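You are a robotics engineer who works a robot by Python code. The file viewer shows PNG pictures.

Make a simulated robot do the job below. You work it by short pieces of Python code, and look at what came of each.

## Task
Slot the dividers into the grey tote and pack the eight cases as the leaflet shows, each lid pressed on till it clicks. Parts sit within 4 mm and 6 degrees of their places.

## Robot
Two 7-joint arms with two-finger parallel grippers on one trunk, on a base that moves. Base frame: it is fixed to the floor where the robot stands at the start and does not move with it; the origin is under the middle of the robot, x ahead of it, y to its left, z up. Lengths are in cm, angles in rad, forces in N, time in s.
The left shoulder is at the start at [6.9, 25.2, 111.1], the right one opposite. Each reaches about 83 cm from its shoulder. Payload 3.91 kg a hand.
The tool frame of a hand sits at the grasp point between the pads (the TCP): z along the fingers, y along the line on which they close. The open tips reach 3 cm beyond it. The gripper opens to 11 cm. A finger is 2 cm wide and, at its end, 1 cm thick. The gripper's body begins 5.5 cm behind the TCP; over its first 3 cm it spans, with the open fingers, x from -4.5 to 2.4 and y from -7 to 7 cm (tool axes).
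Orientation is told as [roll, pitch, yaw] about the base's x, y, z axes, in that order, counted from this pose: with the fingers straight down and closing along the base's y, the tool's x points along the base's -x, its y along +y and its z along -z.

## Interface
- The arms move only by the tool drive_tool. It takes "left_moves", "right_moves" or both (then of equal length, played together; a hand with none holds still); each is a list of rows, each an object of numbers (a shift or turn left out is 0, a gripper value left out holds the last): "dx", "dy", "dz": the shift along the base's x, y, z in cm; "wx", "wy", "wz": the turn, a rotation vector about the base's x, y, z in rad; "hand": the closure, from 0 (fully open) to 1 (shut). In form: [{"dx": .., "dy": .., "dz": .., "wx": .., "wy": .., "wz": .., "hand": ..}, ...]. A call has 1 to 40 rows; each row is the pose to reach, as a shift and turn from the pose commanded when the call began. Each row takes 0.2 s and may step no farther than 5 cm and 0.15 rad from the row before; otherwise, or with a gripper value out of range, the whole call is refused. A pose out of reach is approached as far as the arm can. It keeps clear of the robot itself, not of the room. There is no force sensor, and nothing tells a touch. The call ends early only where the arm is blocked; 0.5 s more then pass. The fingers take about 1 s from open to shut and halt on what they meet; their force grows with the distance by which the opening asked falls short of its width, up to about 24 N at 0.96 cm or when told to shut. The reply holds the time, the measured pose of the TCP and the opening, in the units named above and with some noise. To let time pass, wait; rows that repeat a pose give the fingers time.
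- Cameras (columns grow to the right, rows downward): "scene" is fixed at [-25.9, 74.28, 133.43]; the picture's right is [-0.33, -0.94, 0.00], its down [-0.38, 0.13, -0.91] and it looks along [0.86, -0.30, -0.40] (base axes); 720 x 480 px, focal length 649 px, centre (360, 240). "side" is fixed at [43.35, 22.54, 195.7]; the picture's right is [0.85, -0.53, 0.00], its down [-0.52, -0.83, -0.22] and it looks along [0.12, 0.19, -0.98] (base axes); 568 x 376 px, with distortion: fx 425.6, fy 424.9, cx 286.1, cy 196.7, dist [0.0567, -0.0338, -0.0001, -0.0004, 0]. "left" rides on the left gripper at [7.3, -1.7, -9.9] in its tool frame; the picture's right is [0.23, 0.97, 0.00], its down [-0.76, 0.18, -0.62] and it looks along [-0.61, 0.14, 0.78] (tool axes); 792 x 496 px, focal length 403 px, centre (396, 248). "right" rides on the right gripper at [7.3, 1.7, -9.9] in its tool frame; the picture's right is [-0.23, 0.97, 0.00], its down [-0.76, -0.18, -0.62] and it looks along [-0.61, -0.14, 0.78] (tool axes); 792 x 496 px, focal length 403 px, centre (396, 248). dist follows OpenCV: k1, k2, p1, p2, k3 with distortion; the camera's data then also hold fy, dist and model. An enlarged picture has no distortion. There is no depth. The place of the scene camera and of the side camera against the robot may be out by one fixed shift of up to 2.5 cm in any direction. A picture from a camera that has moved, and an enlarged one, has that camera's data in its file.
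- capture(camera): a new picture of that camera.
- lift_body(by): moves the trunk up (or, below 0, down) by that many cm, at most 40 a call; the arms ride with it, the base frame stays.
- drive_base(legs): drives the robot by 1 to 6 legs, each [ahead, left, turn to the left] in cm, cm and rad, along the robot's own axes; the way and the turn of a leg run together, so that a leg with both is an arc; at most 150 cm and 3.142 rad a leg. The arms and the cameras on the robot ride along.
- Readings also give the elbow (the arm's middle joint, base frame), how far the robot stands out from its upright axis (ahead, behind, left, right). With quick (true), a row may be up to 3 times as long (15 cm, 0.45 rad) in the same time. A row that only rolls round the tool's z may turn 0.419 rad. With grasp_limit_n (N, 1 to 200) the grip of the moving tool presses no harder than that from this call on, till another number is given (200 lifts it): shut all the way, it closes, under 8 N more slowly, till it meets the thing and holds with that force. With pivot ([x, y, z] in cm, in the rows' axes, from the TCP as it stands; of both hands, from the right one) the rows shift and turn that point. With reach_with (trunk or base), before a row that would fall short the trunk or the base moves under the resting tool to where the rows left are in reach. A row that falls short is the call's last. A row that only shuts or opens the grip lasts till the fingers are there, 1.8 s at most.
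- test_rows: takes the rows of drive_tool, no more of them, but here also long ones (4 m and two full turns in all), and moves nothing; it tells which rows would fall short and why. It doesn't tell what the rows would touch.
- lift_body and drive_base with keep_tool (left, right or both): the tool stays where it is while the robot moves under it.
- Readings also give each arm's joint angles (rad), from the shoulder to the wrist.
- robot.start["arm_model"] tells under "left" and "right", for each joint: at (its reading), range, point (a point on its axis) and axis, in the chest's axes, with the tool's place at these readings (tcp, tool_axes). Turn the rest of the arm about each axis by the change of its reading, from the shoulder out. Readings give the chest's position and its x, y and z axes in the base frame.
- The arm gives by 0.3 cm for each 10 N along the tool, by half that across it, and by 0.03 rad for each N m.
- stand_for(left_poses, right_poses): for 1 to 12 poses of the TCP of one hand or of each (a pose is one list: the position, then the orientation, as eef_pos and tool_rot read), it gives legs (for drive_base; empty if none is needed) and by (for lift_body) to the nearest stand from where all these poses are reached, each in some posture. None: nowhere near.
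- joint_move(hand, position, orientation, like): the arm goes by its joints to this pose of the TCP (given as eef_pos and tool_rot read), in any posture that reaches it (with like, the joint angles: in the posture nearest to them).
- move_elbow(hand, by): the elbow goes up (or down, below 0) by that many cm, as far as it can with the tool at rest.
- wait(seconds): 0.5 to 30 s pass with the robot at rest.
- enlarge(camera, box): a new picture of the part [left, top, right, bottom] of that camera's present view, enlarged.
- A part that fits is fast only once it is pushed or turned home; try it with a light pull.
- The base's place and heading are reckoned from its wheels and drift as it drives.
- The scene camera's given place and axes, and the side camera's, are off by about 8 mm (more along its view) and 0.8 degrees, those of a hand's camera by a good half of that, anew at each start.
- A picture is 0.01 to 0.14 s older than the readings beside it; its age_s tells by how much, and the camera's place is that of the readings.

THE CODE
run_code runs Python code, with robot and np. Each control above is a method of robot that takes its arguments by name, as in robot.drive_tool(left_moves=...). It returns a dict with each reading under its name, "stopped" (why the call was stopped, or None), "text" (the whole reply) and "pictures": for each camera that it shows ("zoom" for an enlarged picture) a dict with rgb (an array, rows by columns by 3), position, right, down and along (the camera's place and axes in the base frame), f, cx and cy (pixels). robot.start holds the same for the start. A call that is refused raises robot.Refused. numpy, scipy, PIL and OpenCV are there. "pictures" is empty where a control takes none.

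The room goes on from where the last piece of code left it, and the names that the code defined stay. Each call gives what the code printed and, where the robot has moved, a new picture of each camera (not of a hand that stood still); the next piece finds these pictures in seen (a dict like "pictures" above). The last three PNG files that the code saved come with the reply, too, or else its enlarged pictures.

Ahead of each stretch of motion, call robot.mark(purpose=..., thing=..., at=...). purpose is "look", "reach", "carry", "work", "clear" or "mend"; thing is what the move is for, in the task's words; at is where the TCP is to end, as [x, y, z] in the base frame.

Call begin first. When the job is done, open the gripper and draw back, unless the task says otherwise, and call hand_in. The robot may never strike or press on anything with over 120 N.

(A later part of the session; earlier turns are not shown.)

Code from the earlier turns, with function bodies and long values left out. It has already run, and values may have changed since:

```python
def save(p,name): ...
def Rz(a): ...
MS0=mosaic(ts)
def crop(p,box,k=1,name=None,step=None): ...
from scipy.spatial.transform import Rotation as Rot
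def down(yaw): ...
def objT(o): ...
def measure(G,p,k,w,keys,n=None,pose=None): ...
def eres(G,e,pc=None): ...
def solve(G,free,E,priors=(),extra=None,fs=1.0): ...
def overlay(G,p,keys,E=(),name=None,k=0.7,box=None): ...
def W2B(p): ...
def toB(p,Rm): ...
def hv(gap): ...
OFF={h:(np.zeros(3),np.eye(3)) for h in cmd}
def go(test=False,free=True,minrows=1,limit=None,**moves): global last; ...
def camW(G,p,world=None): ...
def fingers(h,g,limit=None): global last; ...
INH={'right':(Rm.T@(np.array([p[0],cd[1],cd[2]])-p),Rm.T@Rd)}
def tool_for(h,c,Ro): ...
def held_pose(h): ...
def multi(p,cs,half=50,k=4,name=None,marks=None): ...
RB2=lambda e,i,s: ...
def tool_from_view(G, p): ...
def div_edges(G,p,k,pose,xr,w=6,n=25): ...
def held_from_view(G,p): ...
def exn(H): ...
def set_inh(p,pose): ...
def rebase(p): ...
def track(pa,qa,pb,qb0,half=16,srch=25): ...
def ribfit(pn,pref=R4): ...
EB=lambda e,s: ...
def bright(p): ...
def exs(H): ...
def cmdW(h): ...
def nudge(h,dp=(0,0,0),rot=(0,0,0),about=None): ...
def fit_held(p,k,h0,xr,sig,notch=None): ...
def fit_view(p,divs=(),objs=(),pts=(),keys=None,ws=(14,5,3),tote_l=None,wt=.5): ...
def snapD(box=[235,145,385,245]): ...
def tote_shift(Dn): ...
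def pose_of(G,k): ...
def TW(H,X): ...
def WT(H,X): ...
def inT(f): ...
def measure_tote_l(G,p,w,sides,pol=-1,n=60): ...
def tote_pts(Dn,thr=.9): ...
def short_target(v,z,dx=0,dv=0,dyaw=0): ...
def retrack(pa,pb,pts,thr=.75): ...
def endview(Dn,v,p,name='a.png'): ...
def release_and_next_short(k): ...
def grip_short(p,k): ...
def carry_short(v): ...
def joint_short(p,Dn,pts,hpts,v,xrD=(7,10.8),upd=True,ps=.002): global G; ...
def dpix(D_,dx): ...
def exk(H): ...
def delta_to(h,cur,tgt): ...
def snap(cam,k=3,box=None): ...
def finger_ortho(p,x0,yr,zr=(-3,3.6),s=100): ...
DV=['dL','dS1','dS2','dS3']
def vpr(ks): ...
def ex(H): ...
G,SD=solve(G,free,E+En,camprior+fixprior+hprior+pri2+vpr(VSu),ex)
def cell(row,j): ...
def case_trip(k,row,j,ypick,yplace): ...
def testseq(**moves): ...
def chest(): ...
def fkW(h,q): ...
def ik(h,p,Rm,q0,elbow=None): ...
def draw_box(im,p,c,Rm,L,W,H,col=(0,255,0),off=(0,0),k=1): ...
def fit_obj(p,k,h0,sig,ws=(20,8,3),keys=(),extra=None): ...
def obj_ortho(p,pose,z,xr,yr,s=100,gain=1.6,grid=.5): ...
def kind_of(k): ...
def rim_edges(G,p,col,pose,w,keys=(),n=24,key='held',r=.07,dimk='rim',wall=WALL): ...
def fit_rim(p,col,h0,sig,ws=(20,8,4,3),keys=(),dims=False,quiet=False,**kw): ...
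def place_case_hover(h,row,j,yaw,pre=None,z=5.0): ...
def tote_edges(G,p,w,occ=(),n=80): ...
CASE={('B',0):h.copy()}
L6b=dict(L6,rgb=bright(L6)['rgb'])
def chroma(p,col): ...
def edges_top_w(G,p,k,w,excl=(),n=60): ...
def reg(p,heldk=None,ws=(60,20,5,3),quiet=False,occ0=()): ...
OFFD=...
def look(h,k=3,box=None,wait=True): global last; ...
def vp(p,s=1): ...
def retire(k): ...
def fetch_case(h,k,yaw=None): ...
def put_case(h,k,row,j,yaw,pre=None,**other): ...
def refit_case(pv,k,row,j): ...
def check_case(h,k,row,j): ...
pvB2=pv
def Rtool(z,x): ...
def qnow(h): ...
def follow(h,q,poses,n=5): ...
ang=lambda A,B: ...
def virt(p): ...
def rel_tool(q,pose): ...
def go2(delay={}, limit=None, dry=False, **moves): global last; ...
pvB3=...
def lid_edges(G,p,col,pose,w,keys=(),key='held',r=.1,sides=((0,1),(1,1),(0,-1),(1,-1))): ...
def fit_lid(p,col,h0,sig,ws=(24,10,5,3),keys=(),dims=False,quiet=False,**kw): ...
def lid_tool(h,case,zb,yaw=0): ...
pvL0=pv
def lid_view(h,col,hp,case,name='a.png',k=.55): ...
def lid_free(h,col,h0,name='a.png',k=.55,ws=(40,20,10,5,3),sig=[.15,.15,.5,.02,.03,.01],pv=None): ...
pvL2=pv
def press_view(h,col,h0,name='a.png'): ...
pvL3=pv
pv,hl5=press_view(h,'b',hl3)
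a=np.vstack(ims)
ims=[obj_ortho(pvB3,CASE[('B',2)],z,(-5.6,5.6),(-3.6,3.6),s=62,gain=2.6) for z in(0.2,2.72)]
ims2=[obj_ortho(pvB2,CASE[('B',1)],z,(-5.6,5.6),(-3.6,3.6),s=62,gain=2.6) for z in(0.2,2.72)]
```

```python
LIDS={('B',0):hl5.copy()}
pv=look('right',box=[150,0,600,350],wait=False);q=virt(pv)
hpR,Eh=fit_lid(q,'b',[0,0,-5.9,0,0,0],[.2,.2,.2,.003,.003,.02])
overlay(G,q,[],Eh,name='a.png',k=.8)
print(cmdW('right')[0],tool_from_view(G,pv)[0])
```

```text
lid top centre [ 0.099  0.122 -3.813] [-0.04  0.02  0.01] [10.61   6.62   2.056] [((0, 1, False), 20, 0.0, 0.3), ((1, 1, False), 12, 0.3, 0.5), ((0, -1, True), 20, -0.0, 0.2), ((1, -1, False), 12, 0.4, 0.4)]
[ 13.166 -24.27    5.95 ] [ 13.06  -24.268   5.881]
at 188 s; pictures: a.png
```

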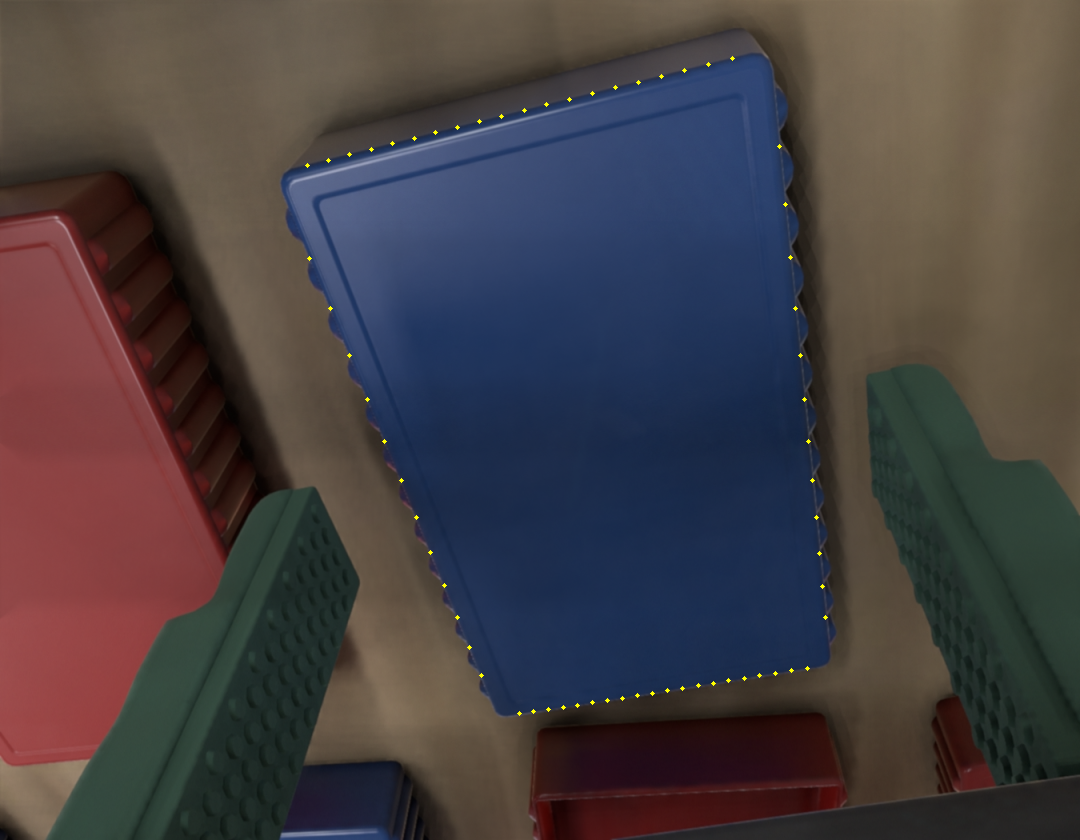

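```python
OFF['left']=OFFD['left'];pl,Rl=cmdW('left');x,y,a=G['cR3']
wl=[dict(p=[pl[0],pl[1],6.6],v=1.2,b=.3),dict(p=[pl[0],pl[1],9.6],v=2.6,b=1.2),dict(p=[x,y,8.6],R=down(a),g=hv(3.0),b=2),dict(p=[x,y,3.95],v=2.0)]
pr,Rr_=cmdW('right');tg=pr+Rr_@np.array([-.07,.11,3.813-2.58])
robot.mark(purpose='reach',thing='blue lid',at=W2B(tg).tolist())
if testseq(left=wl):
    go2(left=wl,right=[dict(p=tg,v=.7)])
    fingers('right',hv(6.15))
    pv=look('right',box=[150,0,620,370]);q=virt(pv)
    hpR,Eh=fit_lid(q,'b',[0,0,-2.58-2.056,0,0,0],[.2,.2,.2,.003,.003,.02]);INH['right']=rel_tool(q,hpR);retire('lB1')
    overlay(G,q,[],Eh,name='a.png',k=.6)
```

```text
every row is in reach
rows 18 t 192.1 chest [19.38, 20.74, 123.6]
left act W [ 2.486 37.629  3.923] rpy [ 0.15  0.2  87.13] act-cmd [-0.231 -0.087  0.003] [-0.2   0.16  0.06] gap 3.0 q [1.234, 1.248, -1.279, 1.929, -1.831, 1.386, -0.906]
right act W [ 13.306 -24.439   4.691] rpy [ -0.07  -0.19 -86.97] act-cmd [-0.004 -0.185 -0.046] [-0.19  0.06 -0.07] gap 8.29 q [1.452, 0.641, -1.379, 1.48, -1.861, 1.515, -0.843]
right act W [ 13.309 -24.438   4.649] rpy [ -0.05  -0.18 -86.98] act-cmd [-0.    -0.184 -0.088] [-0.19  0.04 -0.07] gap 6.97 q [1.452, 0.641, -1.379, 1.478, -1.861, 1.513, -0.843]
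lid top centre [-0.08   0.012 -2.625] [-0.04  0.03  0.27] [10.61   6.62   2.056] [((0, 1, False), 20, -0.1, 0.3), ((1, 1, False), 12, 0.6, 0.8), ((0, -1, True), 20, -0.1, 0.2), ((1, -1, False), 12, 0.5, 0.6)]
at 193 s; pictures: scene, right, left, side, a.png
```

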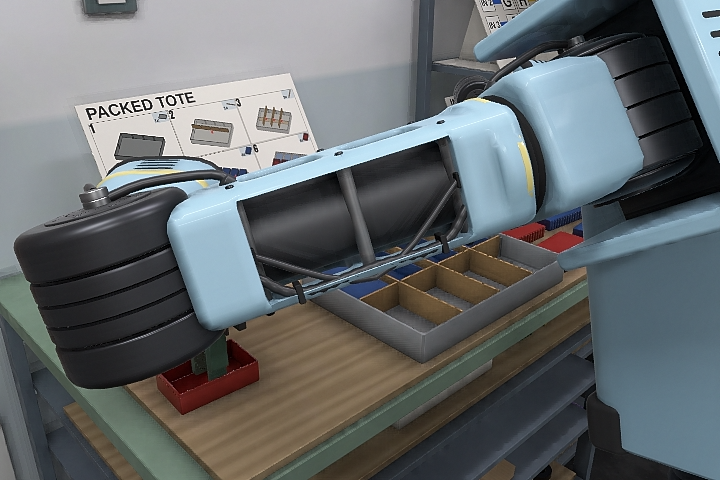

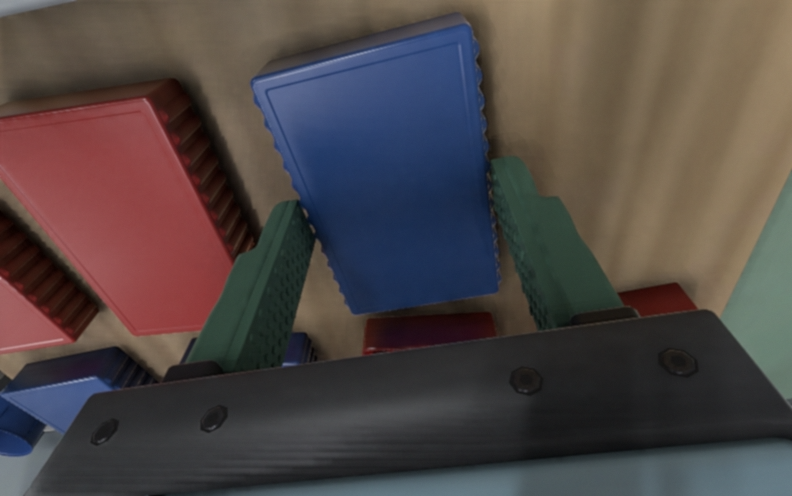

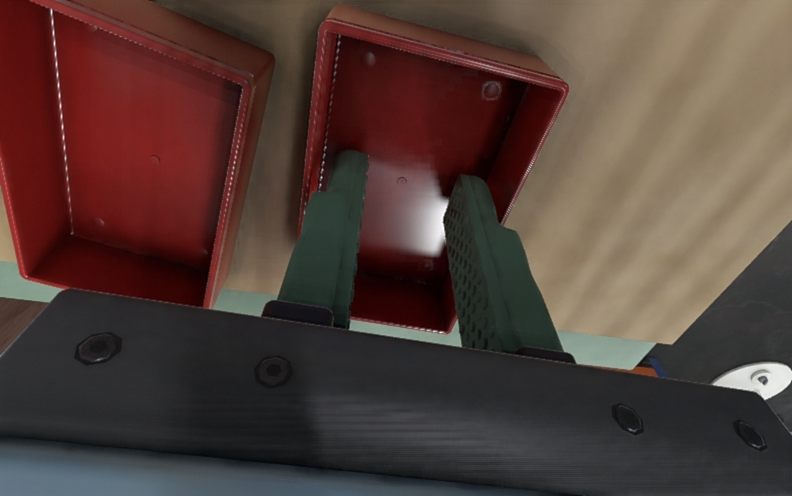

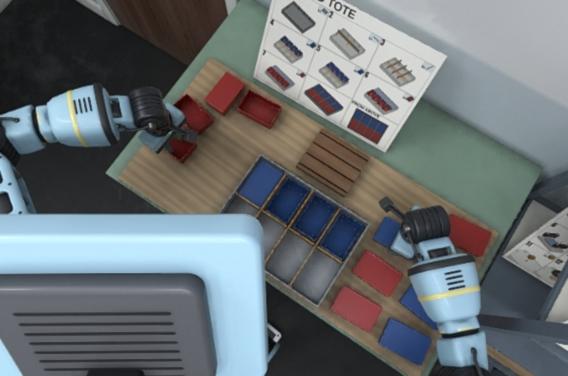

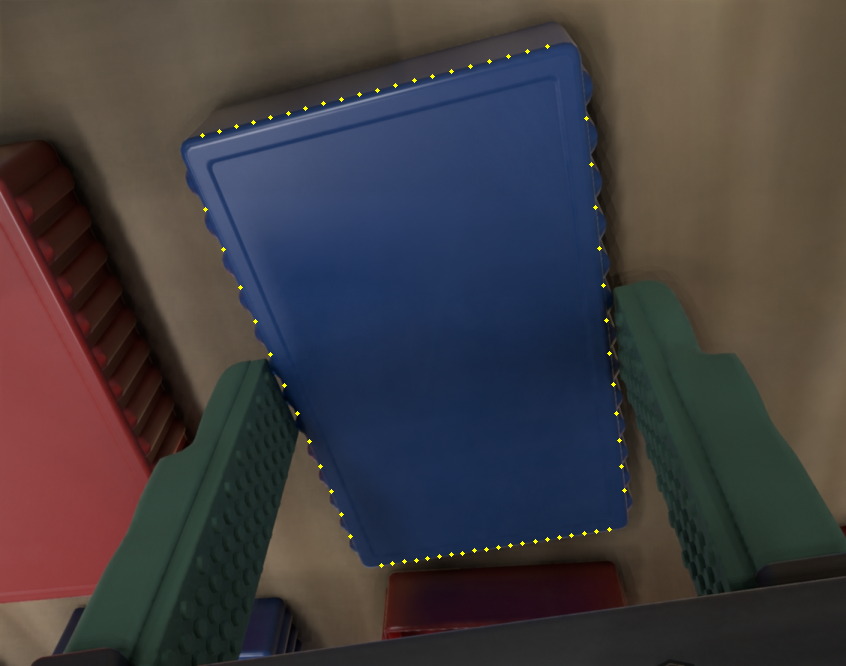

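```python
Dv=snapD();Dv['vk']='v_D1';G['v_D1']=np.zeros(6)
def reg_over(Dv):
    for w in(10,5,3):
        Ev=[]
        for k in DV: Ev+=edges_top_w(G,Dv,k,w,n=80)
        e=measure(G,Dv,'tote',w,[],n=80);Ev.append(e)
        H,SD=solve(G,[Dv['vk']],Ev,[(Dv['vk'],np.zeros(6),np.array([.3,.3,.3,.0005,.0005,.005]))],fs=1.0);G[Dv['vk']]=H[Dv['vk']]
    print(G[Dv['vk']],[(e['k'],len(e['q']),round(float(np.median(eres(G,e))),2)) for e in Ev]);return Ev
Ev=reg_over(Dv);print(camW(G,Dv)['position'])
ims=[obj_ortho(Dv,[6,c[1],0,0,0,0],z,(-6.5,6.5),(-4.3,4.3),s=55,gain=2.0) for c,z in((LIDS[('B',0)],3.38),(CASE[('B',1)],3.05),(CASE[('B',2)],3.05),(CASE[('B',3)],3.05))]
save(np.vstack([np.hstack(ims[:2]),np.hstack(ims[2:])]),'a.png')
```

```text
[ 0.014  0.005 -0.013  0.     0.    -0.001] [('dL', 48, -0.86), ('dL', 48, -0.88), ('dS1', 43, -0.06), ('dS1', 44, -0.87), ('dS2', 53, -1.24), ('dS2', 52, -0.6), ('dS3', 37, -0.97), ('tote', 135, -0.24)]
[-13.164  -8.44  107.906]
at 193 s; pictures: a.png
```

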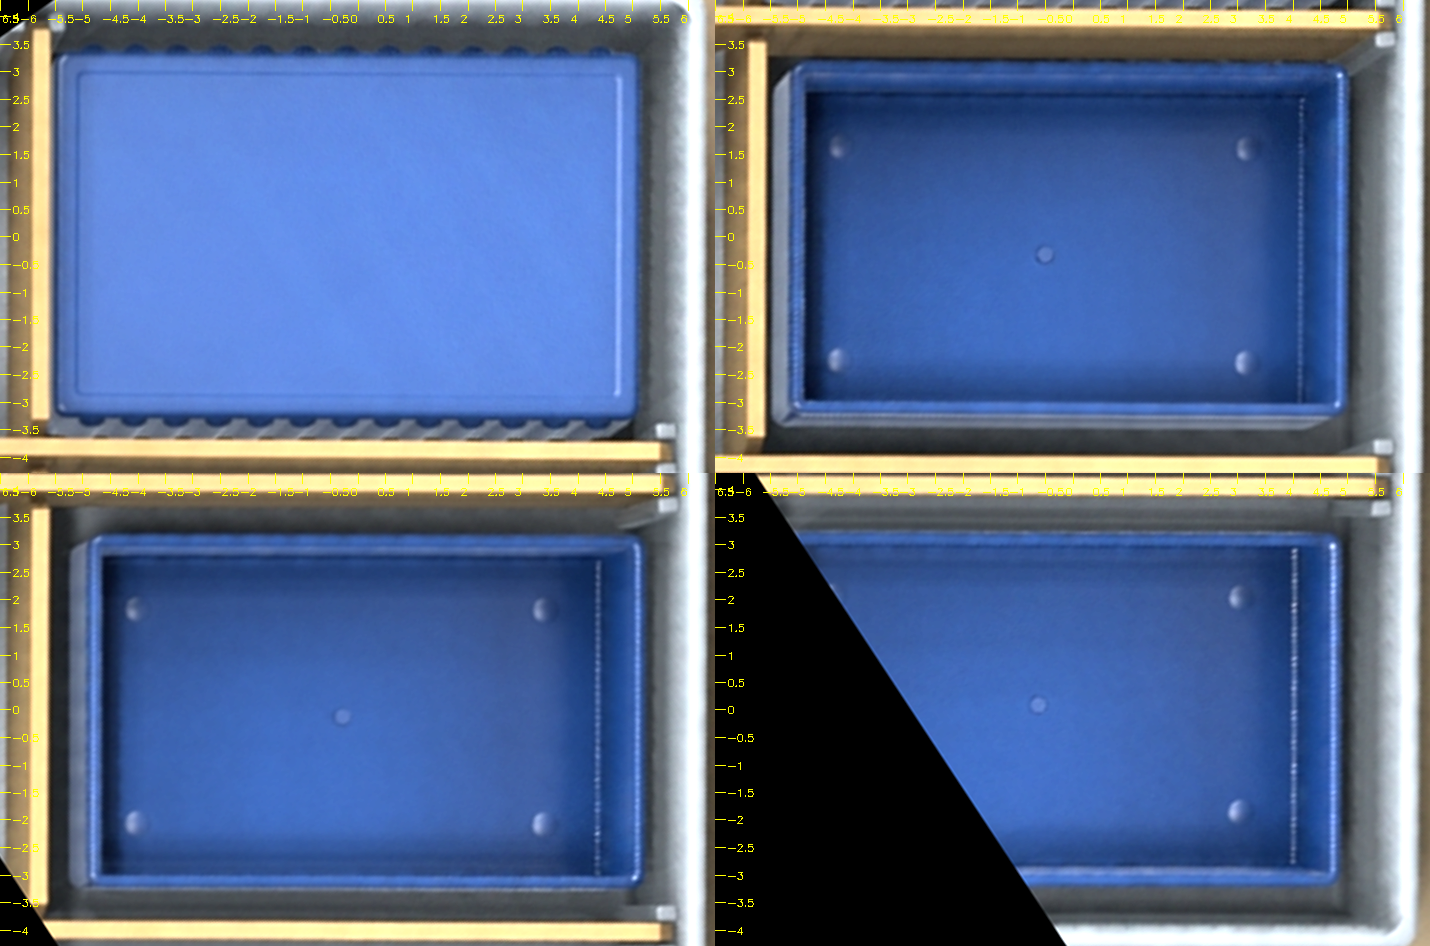

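```python
BX=-.08
def lid_target(row,j):
    c=CASE[(row,j)].copy();c[0]+=BX;return c
def carry_lid(h,row,j,col,hp,pre=None,**other):
    OFF[h]=OFFD[h];cs=lid_target(row,j);pt,Rt=lid_tool(h,cs,3.55);p,Rm=cmdW(h)
    w=(pre if pre is not None else [dict(p=[p[0],p[1],pt[2]+2.8],v=2.4,b=1.6)])+[dict(p=pt+[0,0,2.8],R=Rt,b=1.3),dict(p=pt+[0,0,1.0],v=1.6,b=.3),dict(p=pt,v=.8)]
    robot.mark(purpose='carry',thing={'b':'blue','r':'red'}[col]+' lid',at=W2B(pt).tolist())
    if not testseq(**{h:w},**other): return None
    go2(**{h:w},**other)
    return lid_view(h,col,hp,cs)
pvh,hpR,hl=carry_lid('right','B',3,'b',hpR)
```

```text
every row is in reach
rows 18 t 197.1 chest [19.35, 20.73, 123.63]
right act W [  5.912 -12.237   8.331] rpy [-0.13 -0.1  -0.38] act-cmd [-0.048 -0.189  0.08 ] [-0.17 -0.06 -0.  ] gap 6.97 q [1.55, 0.504, -1.491, 1.766, -1.812, 1.567, -1.92]
lid top centre [-0.094  0.01  -2.592] [0.06 0.34 0.27] [10.61   6.62   2.056] [((0, 1, False), 20, -0.1, 0.1), ((1, 1, False), 12, -0.0, 0.7), ((0, -1, True), 20, -0.0, 0.1), ((1, -1, False), 9, 0.2, 0.8)]
reg [ 0.033  0.198 -0.015  0.     0.001  0.   ] sd [0.013 0.014 0.009 0.001 0.001 0.001] [('dL', 14, -0.2), ('dL', 16, 0.2), ('dS2', 32, -0.6), ('dS2', 32, -0.7), ('dS3', 17, -0.4), ('dS3', 24, -0.3), ('tote', 57, -0.1)] 
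tool [  5.93  -12.04    8.304] [-0.12 -0.01 -0.4 ]
lid [  5.825 -12.037   3.656] [-0.06  0.33 -0.12] case [  5.852 -12.114   0.285] -0.1 tips z 5.304
at 198 s; pictures: scene, right, side, a.png
```

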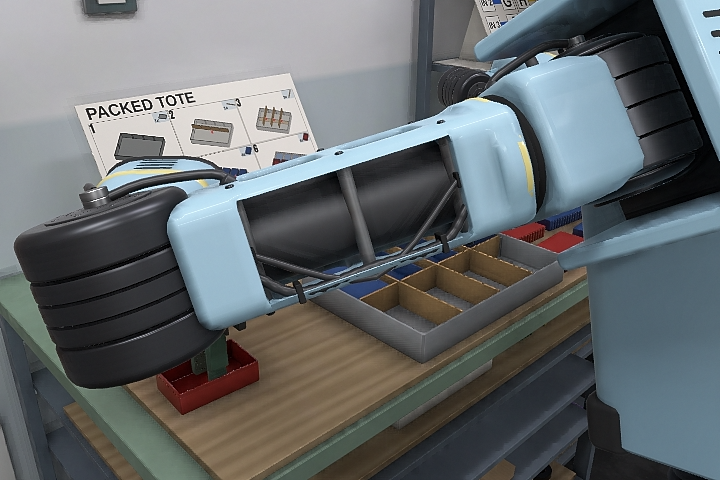

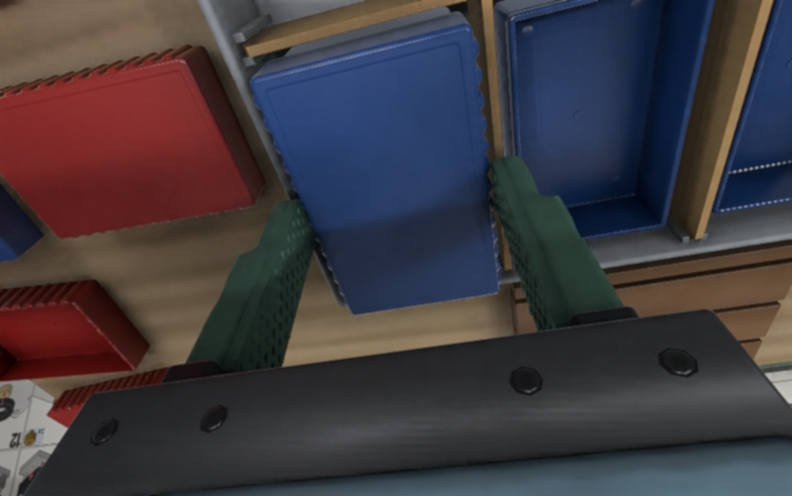

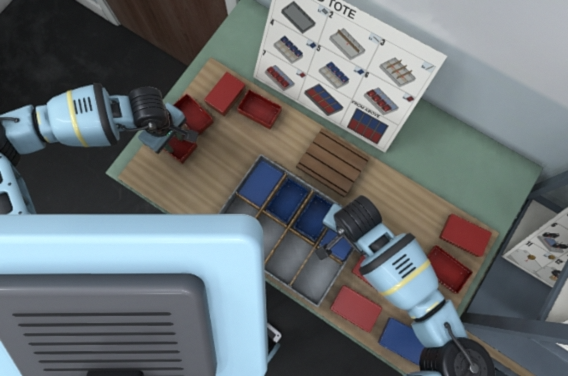

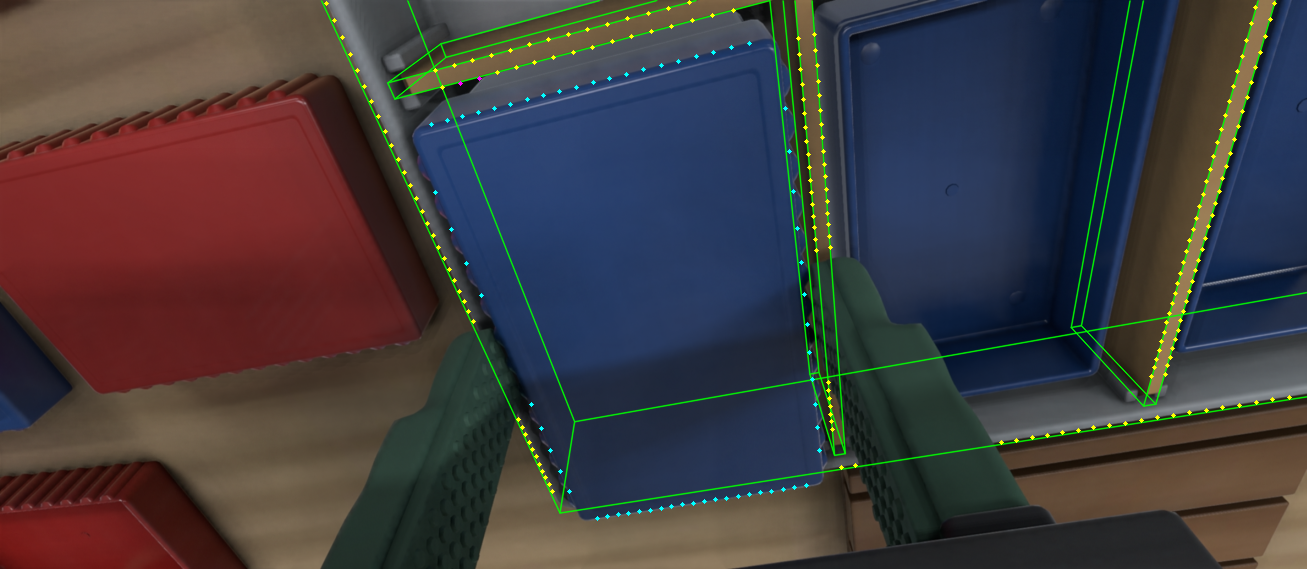

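```python
def lower_lid(h,row,j,col,hp,pvh,hl,gain=.9,ztip=None):
    cs=lid_target(row,j);d=np.r_[cs[:2]-hl[:2],0]*gain;dyaw=(cs[5]-hl[5]+np.pi/2)%np.pi-np.pi/2
    p,Rm=cmdW(h);tz=tool_from_view(G,pvh)[0][2]-3.0
    if ztip is None: ztip=4.38 if j in(0,3) else 4.22
    dz=ztip-tz;R2_=Rz(dyaw if abs(dyaw)>.002 else 0)@Rm
    print('correct',d,np.degrees(dyaw).round(2),dz)
    robot.mark(purpose='carry',thing={'b':'blue','r':'red'}[col]+' lid',at=W2B(p+d+[0,0,dz]).tolist())
    go(**{h:[dict(p=p+d+[0,0,-.15],R=R2_,v=.2,b=.03),dict(p=p+d+[0,0,dz],v=.28)]})
    return lid_view(h,col,hp,cs)
save(obj_ortho(pvh,CASE[('B',3)],0.15,(-6,-3.5),(-4.3,4.3),s=90,gain=2.6),'b.png')
pvl,hpR2,hl2=lower_lid('right','B',3,'b',hpR,pvh,hl)
```

```text
correct [ 0.024 -0.07   0.   ] 0.02 -0.9237094221266089
rows 6 t 198.9 chest [19.33, 20.71, 123.69]
right act W [  5.825 -12.243   7.773] rpy [ 0.06 -0.   -0.42] act-cmd [-0.161 -0.124  0.446] [ 0.02  0.03 -0.04] gap 6.97 q [1.541, 0.506, -1.494, 1.761, -1.819, 1.557, -1.929]
lid top centre [-0.095  0.009 -2.585] [0.11 0.4  0.3 ] [10.61   6.62   2.056] [((0, 1, False), 20, -0.1, 0.1), ((1, 1, False), 12, 0.1, 0.7), ((0, -1, True), 20, -0.1, 0.1), ((1, -1, False), 9, 0.7, 0.8)]
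reg [ 0.147  0.081  0.073 -0.001 -0.001  0.001] sd [0.013 0.013 0.008 0.001 0.001 0.001] [('dL', 13, -0.1), ('dL', 16, 0.4), ('dS2', 31, -0.6), ('dS2', 32, -0.5), ('dS3', 17, 0.2), ('dS3', 22, -0.1), ('tote', 53, 0.0)] 
tool [  5.976 -12.165   7.851] [ 0.02 -0.02 -0.39]
lid [  5.868 -12.15    3.209] [ 0.13  0.38 -0.09] case [  5.852 -12.114   0.285] -0.1 tips z 4.851
at 199 s; pictures: scene, right, side, b.png, a.png
```

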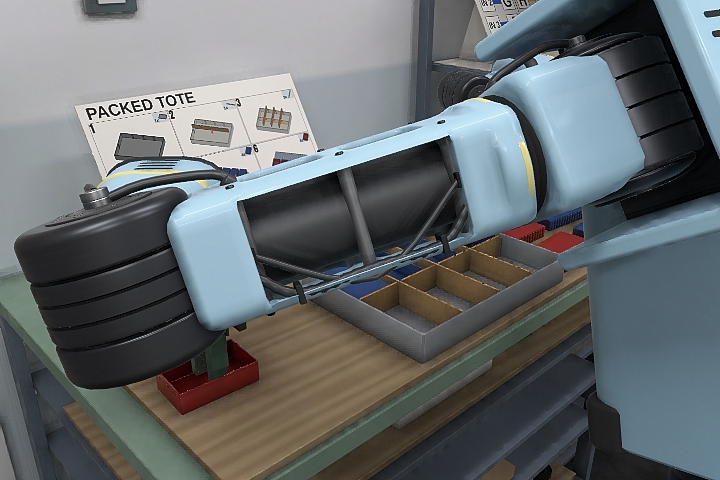

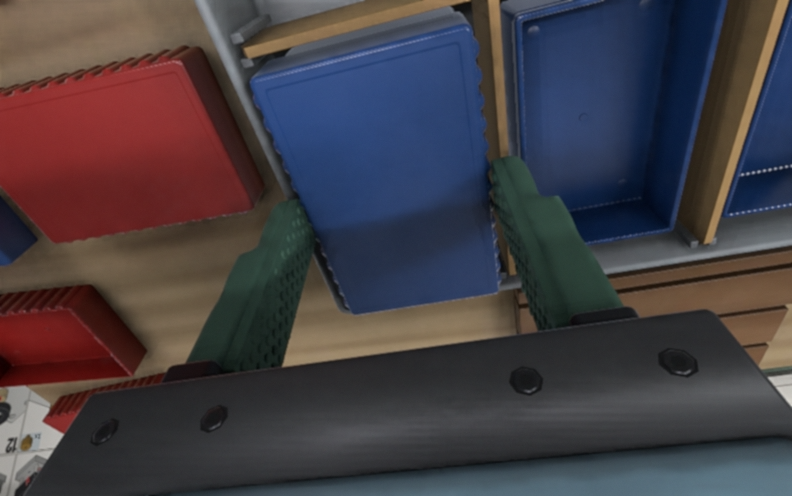

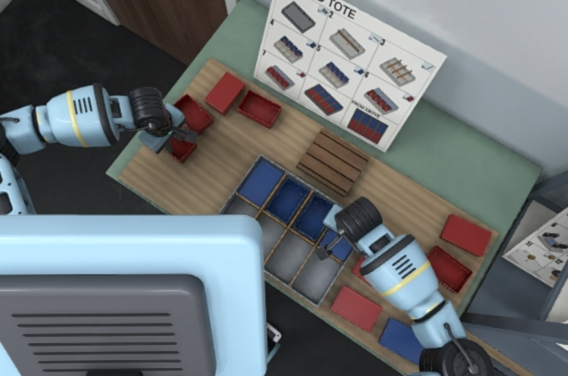

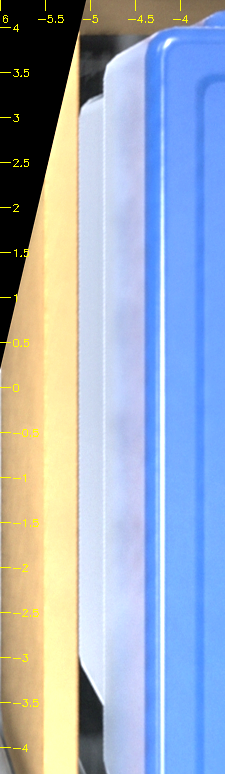

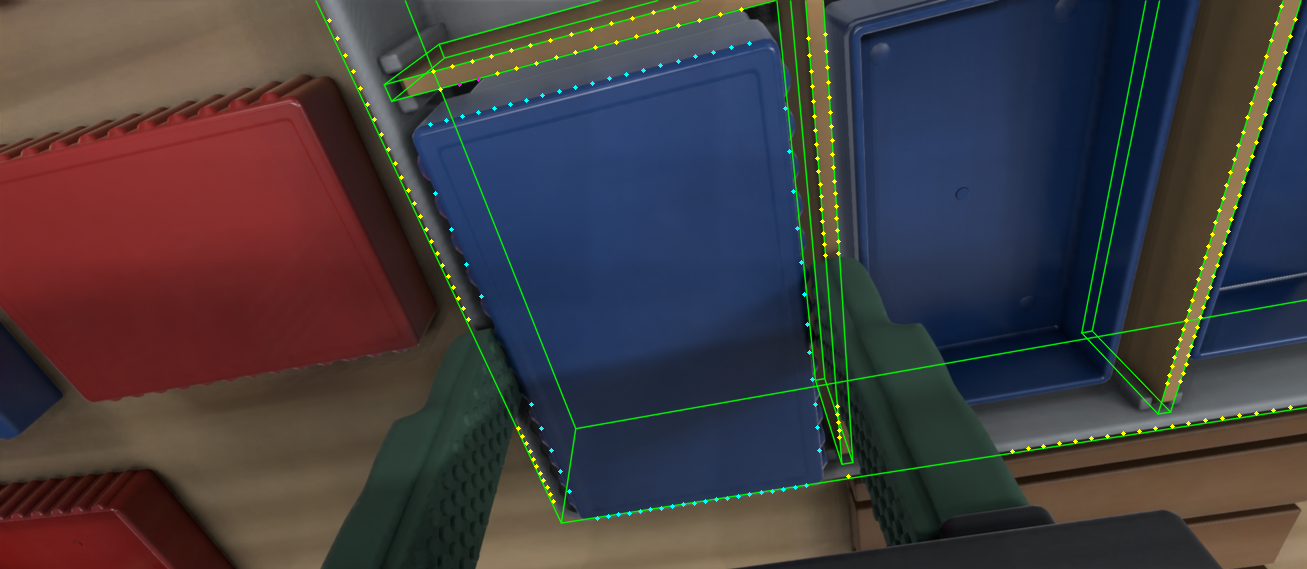

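```python
RIMC=3.2
def rebase_at(p):
    h=p['cam'];pb,Rb=toB(*tool_from_view(G,p));OFF[h]=(p['cmd'][0]-pb,p['cmd'][1]@Rb.T)
def lid_wp(h,cs,off,z,s=(0,0),tilt=1.0,**kw):
    # tool pose that puts the lid's open face centre at the case + off, the corner s lowest
    Rt_=Rot.from_rotvec(np.radians([-3.7*s[1]*tilt,2.4*s[0]*tilt,0])).as_matrix()
    c=[cs[0]+off[0],cs[1]+off[1],z];Rc_=cmdW(h)[1]
    p,Rm=min([tool_for(h,c,Rz(cs[5])@Rt_@Rz(a)) for a in(0,np.pi)],key=lambda x:Rot.from_matrix(x[1]@Rc_.T).magnitude())
    return dict(p=p,R=Rm,**kw)
h='right';cs=lid_target('B',3);s=np.array([-1,1]);rebase_at(pvh)
o1=np.array([.10,.12])*s
w=[lid_wp(h,cs,[0,0],3.35,v=.5,b=.1),lid_wp(h,cs,o1,3.76,s,v=.3,b=.1),lid_wp(h,cs,o1,3.28,s,v=.25)]
robot.mark(purpose='mend',thing='blue lid (hook one corner over the rim)',at=W2B(w[-1]['p']).tolist())
go(right=w)
pvk,hpR3,hl3=lid_view(h,'b',hpR,cs)
```

```text
rows 7 t 201.3 chest [19.32, 20.8, 123.73]
right act W [  5.63  -11.97    7.893] rpy [-3.56 -2.76 -0.5 ] act-cmd [-0.036 -0.263  0.034] [ 0.08  0.08 -0.21] gap 6.97 q [1.559, 0.482, -1.527, 1.792, -1.874, 1.593, -1.862]
lid top centre [-0.097  0.008 -2.581] [0.14 0.44 0.3 ] [10.61   6.62   2.056] [((0, 1, False), 20, -0.1, 0.1), ((1, 1, False), 12, 0.1, 0.6), ((0, -1, True), 20, -0.0, 0.1), ((1, -1, False), 9, 0.6, 0.8)]
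reg [ 0.01   0.14  -0.012  0.     0.     0.002] sd [0.013 0.013 0.009 0.001 0.001 0.001] [('dL', 16, -0.1), ('dS2', 28, -0.6), ('dS2', 31, -0.7), ('dS3', 15, -1.1), ('dS3', 22, -0.7), ('tote', 55, -0.2)] 
tool [  5.641 -11.807   7.873] [-3.62 -2.76 -0.36]
lid [  5.75  -12.088   3.244] [-3.49 -2.3  -0.09] case [  5.852 -12.114   0.285] -0.1 tips z 4.873
at 202 s; pictures: scene, right, side, a.png
```

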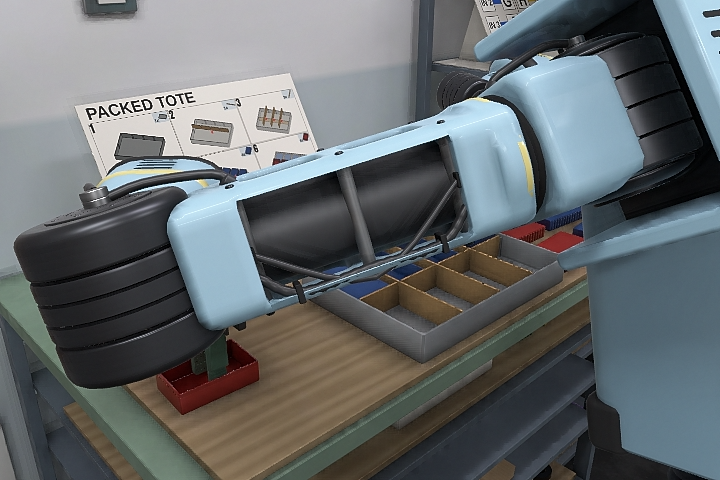

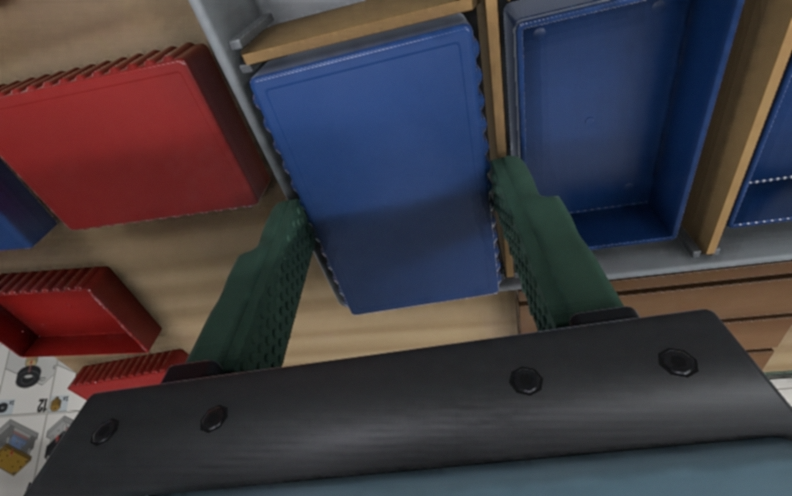

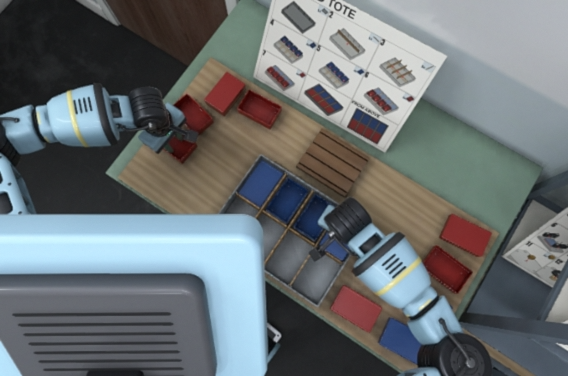

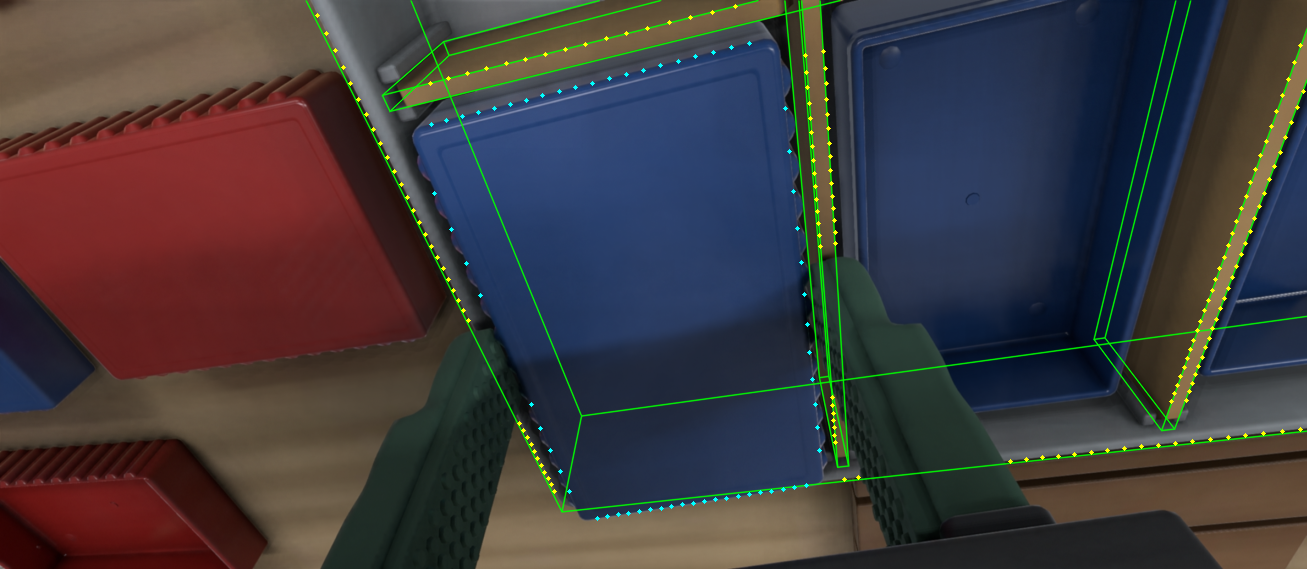

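```python
rebase_at(pvk)
w=[lid_wp(h,cs,-np.array([.06,.09])*s,3.27,s,v=.1,b=.03),lid_wp(h,cs,-np.array([.12,.16])*s,3.07,s,tilt=.5,v=.14,b=.1),lid_wp(h,cs,-np.array([.14,.18])*s,2.87,v=.2,b=.05),lid_wp(h,cs,[.12,-.02],2.76,v=.15)]
robot.mark(purpose='carry',thing='blue lid',at=W2B(w[-1]['p']).tolist())
go(right=w)
pvk2,hpR4,hl4=lid_view(h,'b',hpR,cs)
```

```text
rows 9 t 203.7 chest [19.32, 20.8, 123.73]
right act W [  6.004 -12.181   7.313] rpy [-0.43 -0.59 -0.43] act-cmd [-0.069 -0.144 -0.071] [-0.27 -0.07 -0.11] gap 6.97 q [1.538, 0.503, -1.503, 1.761, -1.836, 1.553, -1.92]
lid top centre [-0.097  0.008 -2.578] [0.09 0.48 0.3 ] [10.61   6.62   2.056] [((0, 1, False), 20, -0.1, 0.1), ((1, 1, False), 12, 0.1, 0.7), ((0, -1, True), 20, -0.1, 0.1), ((1, -1, False), 9, 0.9, 0.9)]
reg [ 0.056  0.064  0.113 -0.001 -0.001 -0.   ] sd [0.013 0.012 0.008 0.001 0.001 0.001] [('dL', 13, -1.2), ('dL', 16, -1.2), ('dS2', 28, -0.6), ('dS2', 31, -0.4), ('dS3', 16, 0.2), ('dS3', 19, -0.1), ('tote', 53, 0.0)] 
tool [  6.062 -12.122   7.426] [-0.47 -0.65 -0.45]
lid [  6.    -12.148   2.791] [-0.38 -0.17 -0.16] case [  5.852 -12.114   0.285] -0.1 tips z 4.426
at 204 s; pictures: scene, right, side, a.png
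```

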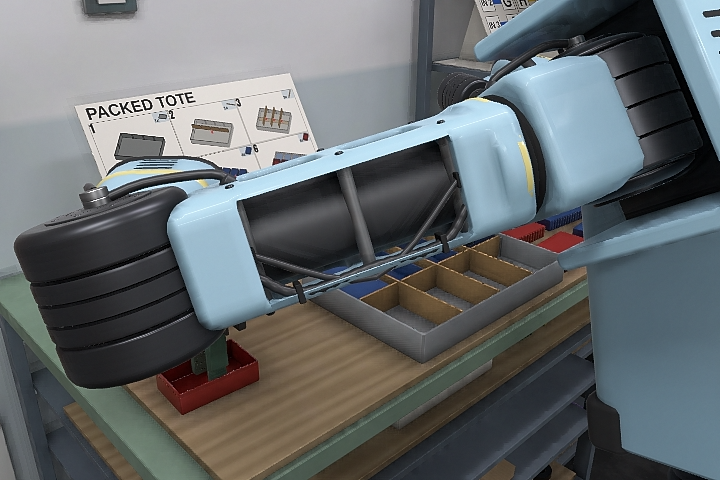

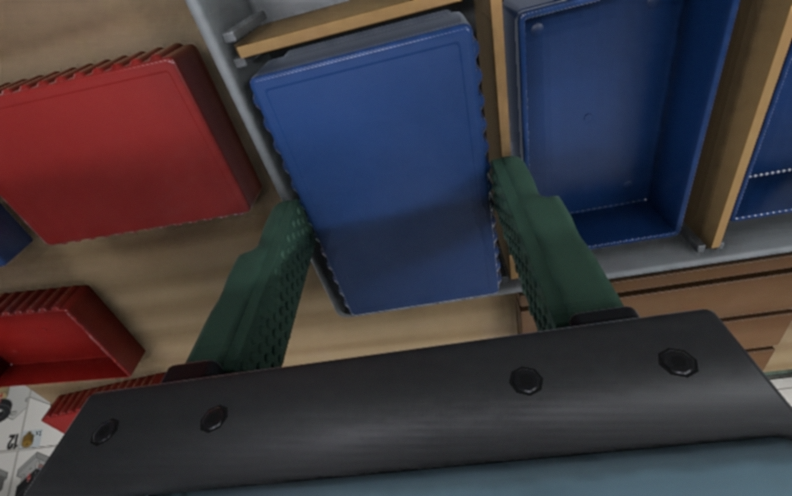

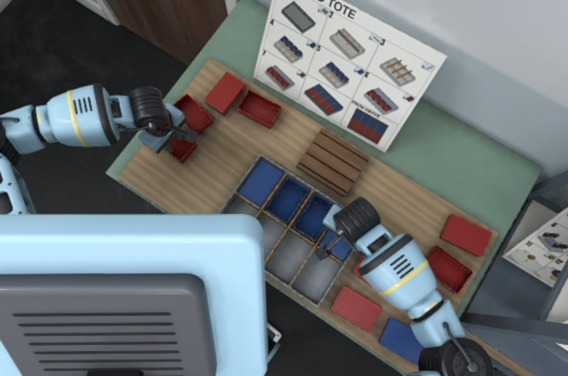

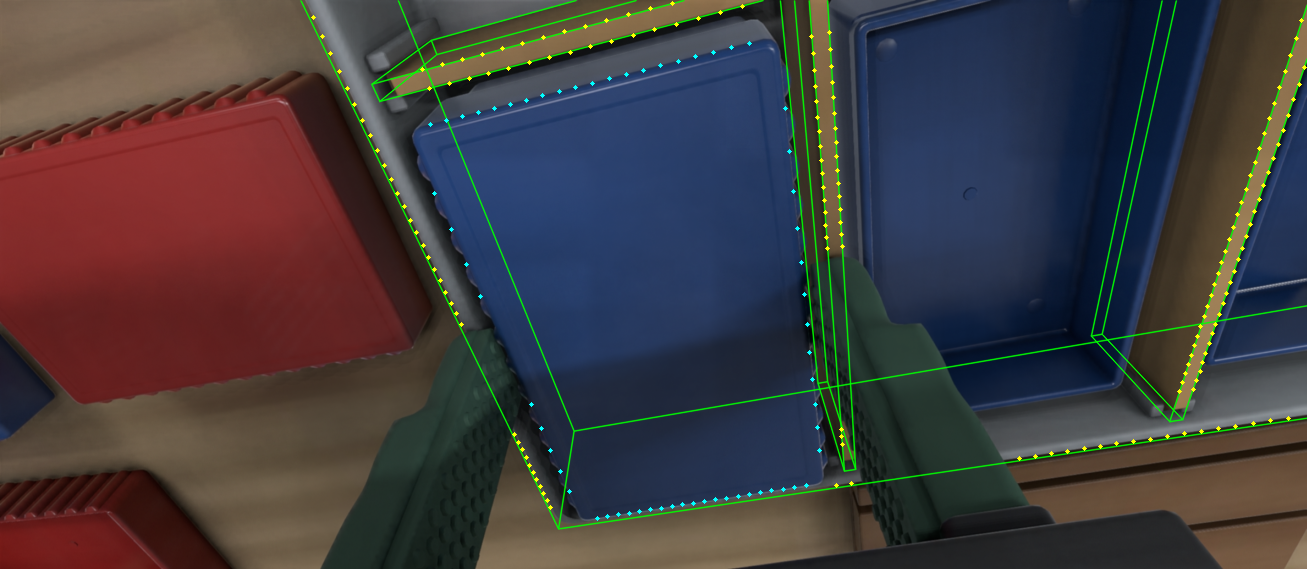

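```python
def release_lid(h,col,hl):
    robot.mark(purpose='clear',thing={'b':'blue','r':'red'}[col]+' lid',at=W2B(cmdW(h)[0]).tolist())
    fingers(h,hv(7.5))
    pv=look(h,wait=False);h0=np.r_[hl[:2],1.55,0,0,hl[5]]
    return lid_free(h,col,h0,pv=pv,ws=(30,15,8,4,3),sig=[.1,.1,.5,.02,.03,.01])
pvr,hl5=release_lid('right','b',hl4)
```

```text
right act W [  5.997 -12.175   7.314] rpy [-0.43 -0.59 -0.43] act-cmd [-0.077 -0.138 -0.07 ] [-0.27 -0.07 -0.11] gap 7.57 q [1.538, 0.503, -1.503, 1.761, -1.836, 1.553, -1.92]
reg [ 0.049  0.066  0.103 -0.001 -0.002 -0.   ] sd [0.011 0.011 0.008 0.001 0.001 0.   ] [('dL', 13, -1.2), ('dL', 16, -1.3), ('dS2', 28, -0.6), ('dS2', 31, -0.5), ('dS3', 21, 0.1), ('dS3', 26, 0.0), ('tote', 72, 0.1)] 
tool [  6.06  -12.121   7.431] [-0.48 -0.68 -0.45]
lid top centre [  6.006 -12.149   3.92 ] [ 0.08  0.2  -0.18] [10.61   6.62   2.056] [((0, 1, False), 20, -0.1, 0.1), ((1, 1, False), 12, 0.5, 0.7), ((0, -1, True), 20, -0.0, 0.1), ((1, -1, False), 12, 0.4, 0.8)]
at 205 s; pictures: scene, right, side, a.png
```

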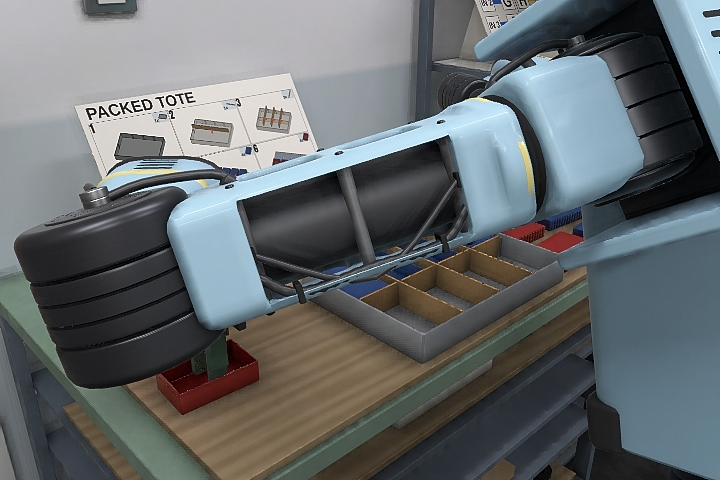

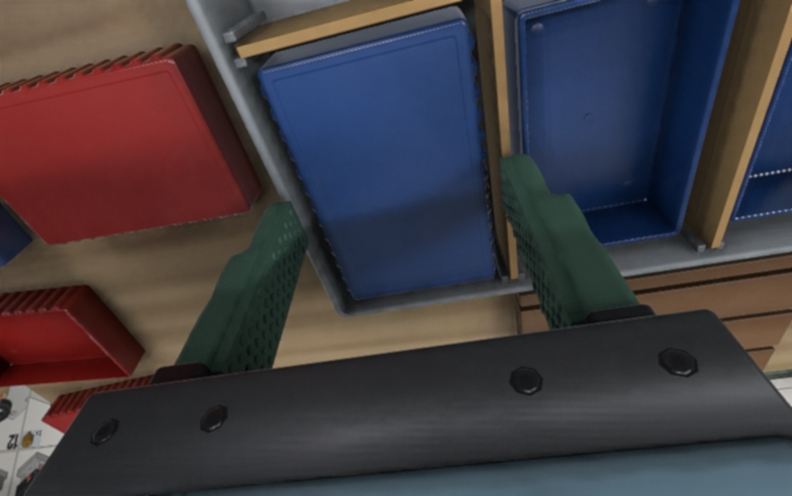

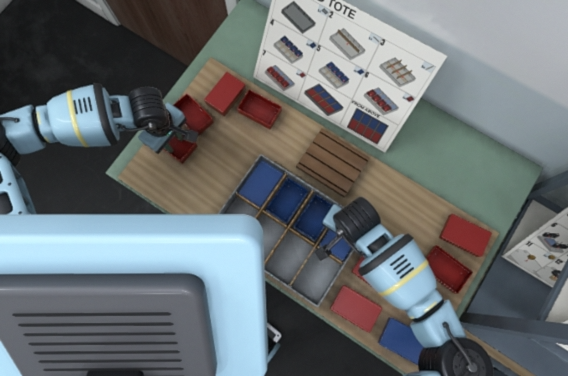

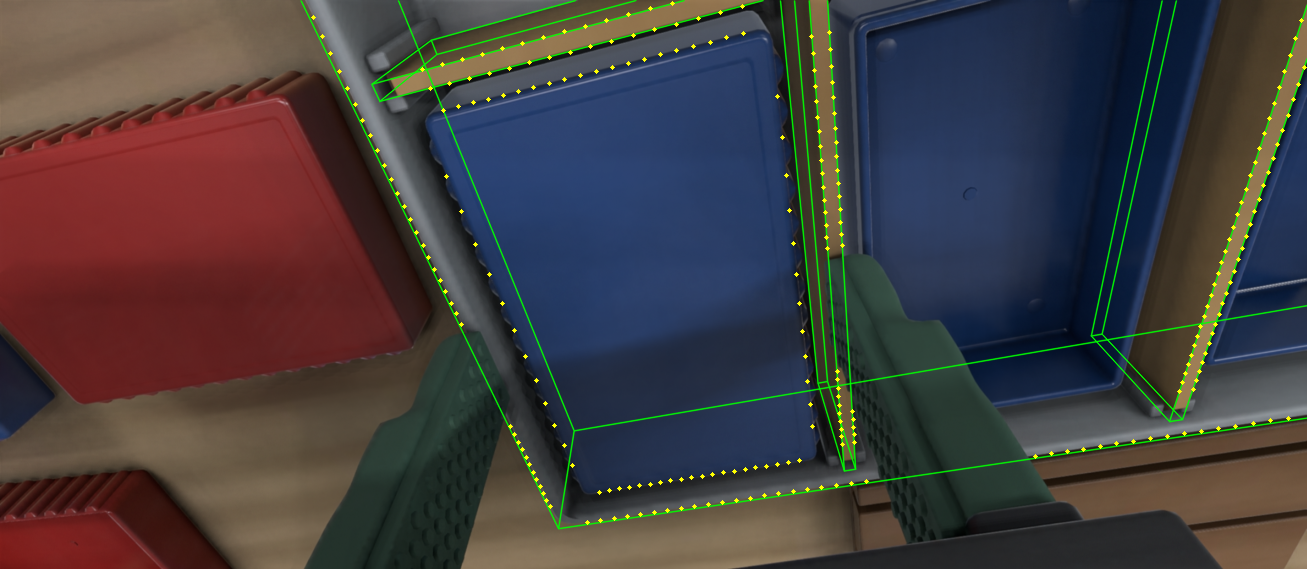

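```python
def press_lid(h,row,j,col,pvr,hl,zc=2.35):
    rebase(pvr);p,Rm=cmdW(h);Rm0,c0=objT(hl);c=c0+Rm0[:,2]*2.056
    a=hl[5] if Rot.from_matrix(down(hl[5])@Rm.T).magnitude()<1.5 else hl[5]+np.pi
    robot.mark(purpose='work',thing={'b':'blue','r':'red'}[col]+' lid (press it on)',at=W2B([c[0],c[1],6.4]).tolist())
    go(**{h:[dict(p=[c[0],c[1],p[2]+.1],R=down(a),g=hv(3.6),b=.1),dict(p=[c[0],c[1],6.9],v=.6,b=.2),dict(p=[c[0]-.03,c[1],3+zc],v=.35)]})
    pv,hl2=press_view(h,col,np.r_[c[:2],1.34,0,0,hl[5]]);LIDS[(row,j)]=hl2.copy();print('off cell',hl2[:2]-cell(row,j)[:2]);return pv,hl2
def press_view(h,col,h0,name='a.png'):
    pv,hl=lid_free(h,col,h0,name=name,ws=(10,6,4,3),sig=[.1,.1,.3,.02,.03,.01]);tz=tool_from_view(G,pv)[0][2]-3;cz=cmdW(h)[0][2]-3
    print('tips z %.3f cmd %.3f force ~%.0f N'%(tz,cz,(tz-cz)/.03));return pv,hl
pvp,hl6=press_lid('right','B',3,'b',pvr,hl5)
```

```text
rows 9 t 206.8 chest [19.14, 20.69, 123.68]
right act W [  5.94  -12.22    6.398] rpy [ 0.13 -0.21  0.08] act-cmd [-0.05  -0.156  1.095] [-0.19 -0.38  0.12] gap 3.56 q [1.518, 0.501, -1.508, 1.744, -1.841, 1.532, -1.943]
reg [ 0.01   0.119  0.037 -0.     0.001 -0.   ] sd [0.01  0.009 0.008 0.001 0.001 0.001] [('dL', 16, -0.1), ('dL', 16, 0.0), ('dS2', 22, -0.1), ('dS2', 26, -0.1), ('dS3', 31, -0.0), ('dS3', 26, -0.2), ('tote', 68, -0.0)] 
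tool [  5.963 -12.085   6.428] [ 0.1  -0.16  0.06]
lid top centre [  6.021 -12.123   3.407] [ 0.08  0.03 -0.16] [10.61   6.62   2.056] [((0, 1, False), 16, -0.0, 0.1), ((1, 1, False), 7, -0.0, 0.3), ((0, -1, True), 20, -0.0, 0.1), ((1, -1, False), 6, 0.3, 0.7)]
tips z 3.428 cmd 2.350 force ~36 N
off cell [ 0.081 -0.012]
at 207 s; pictures: scene, right, side, a.png
```

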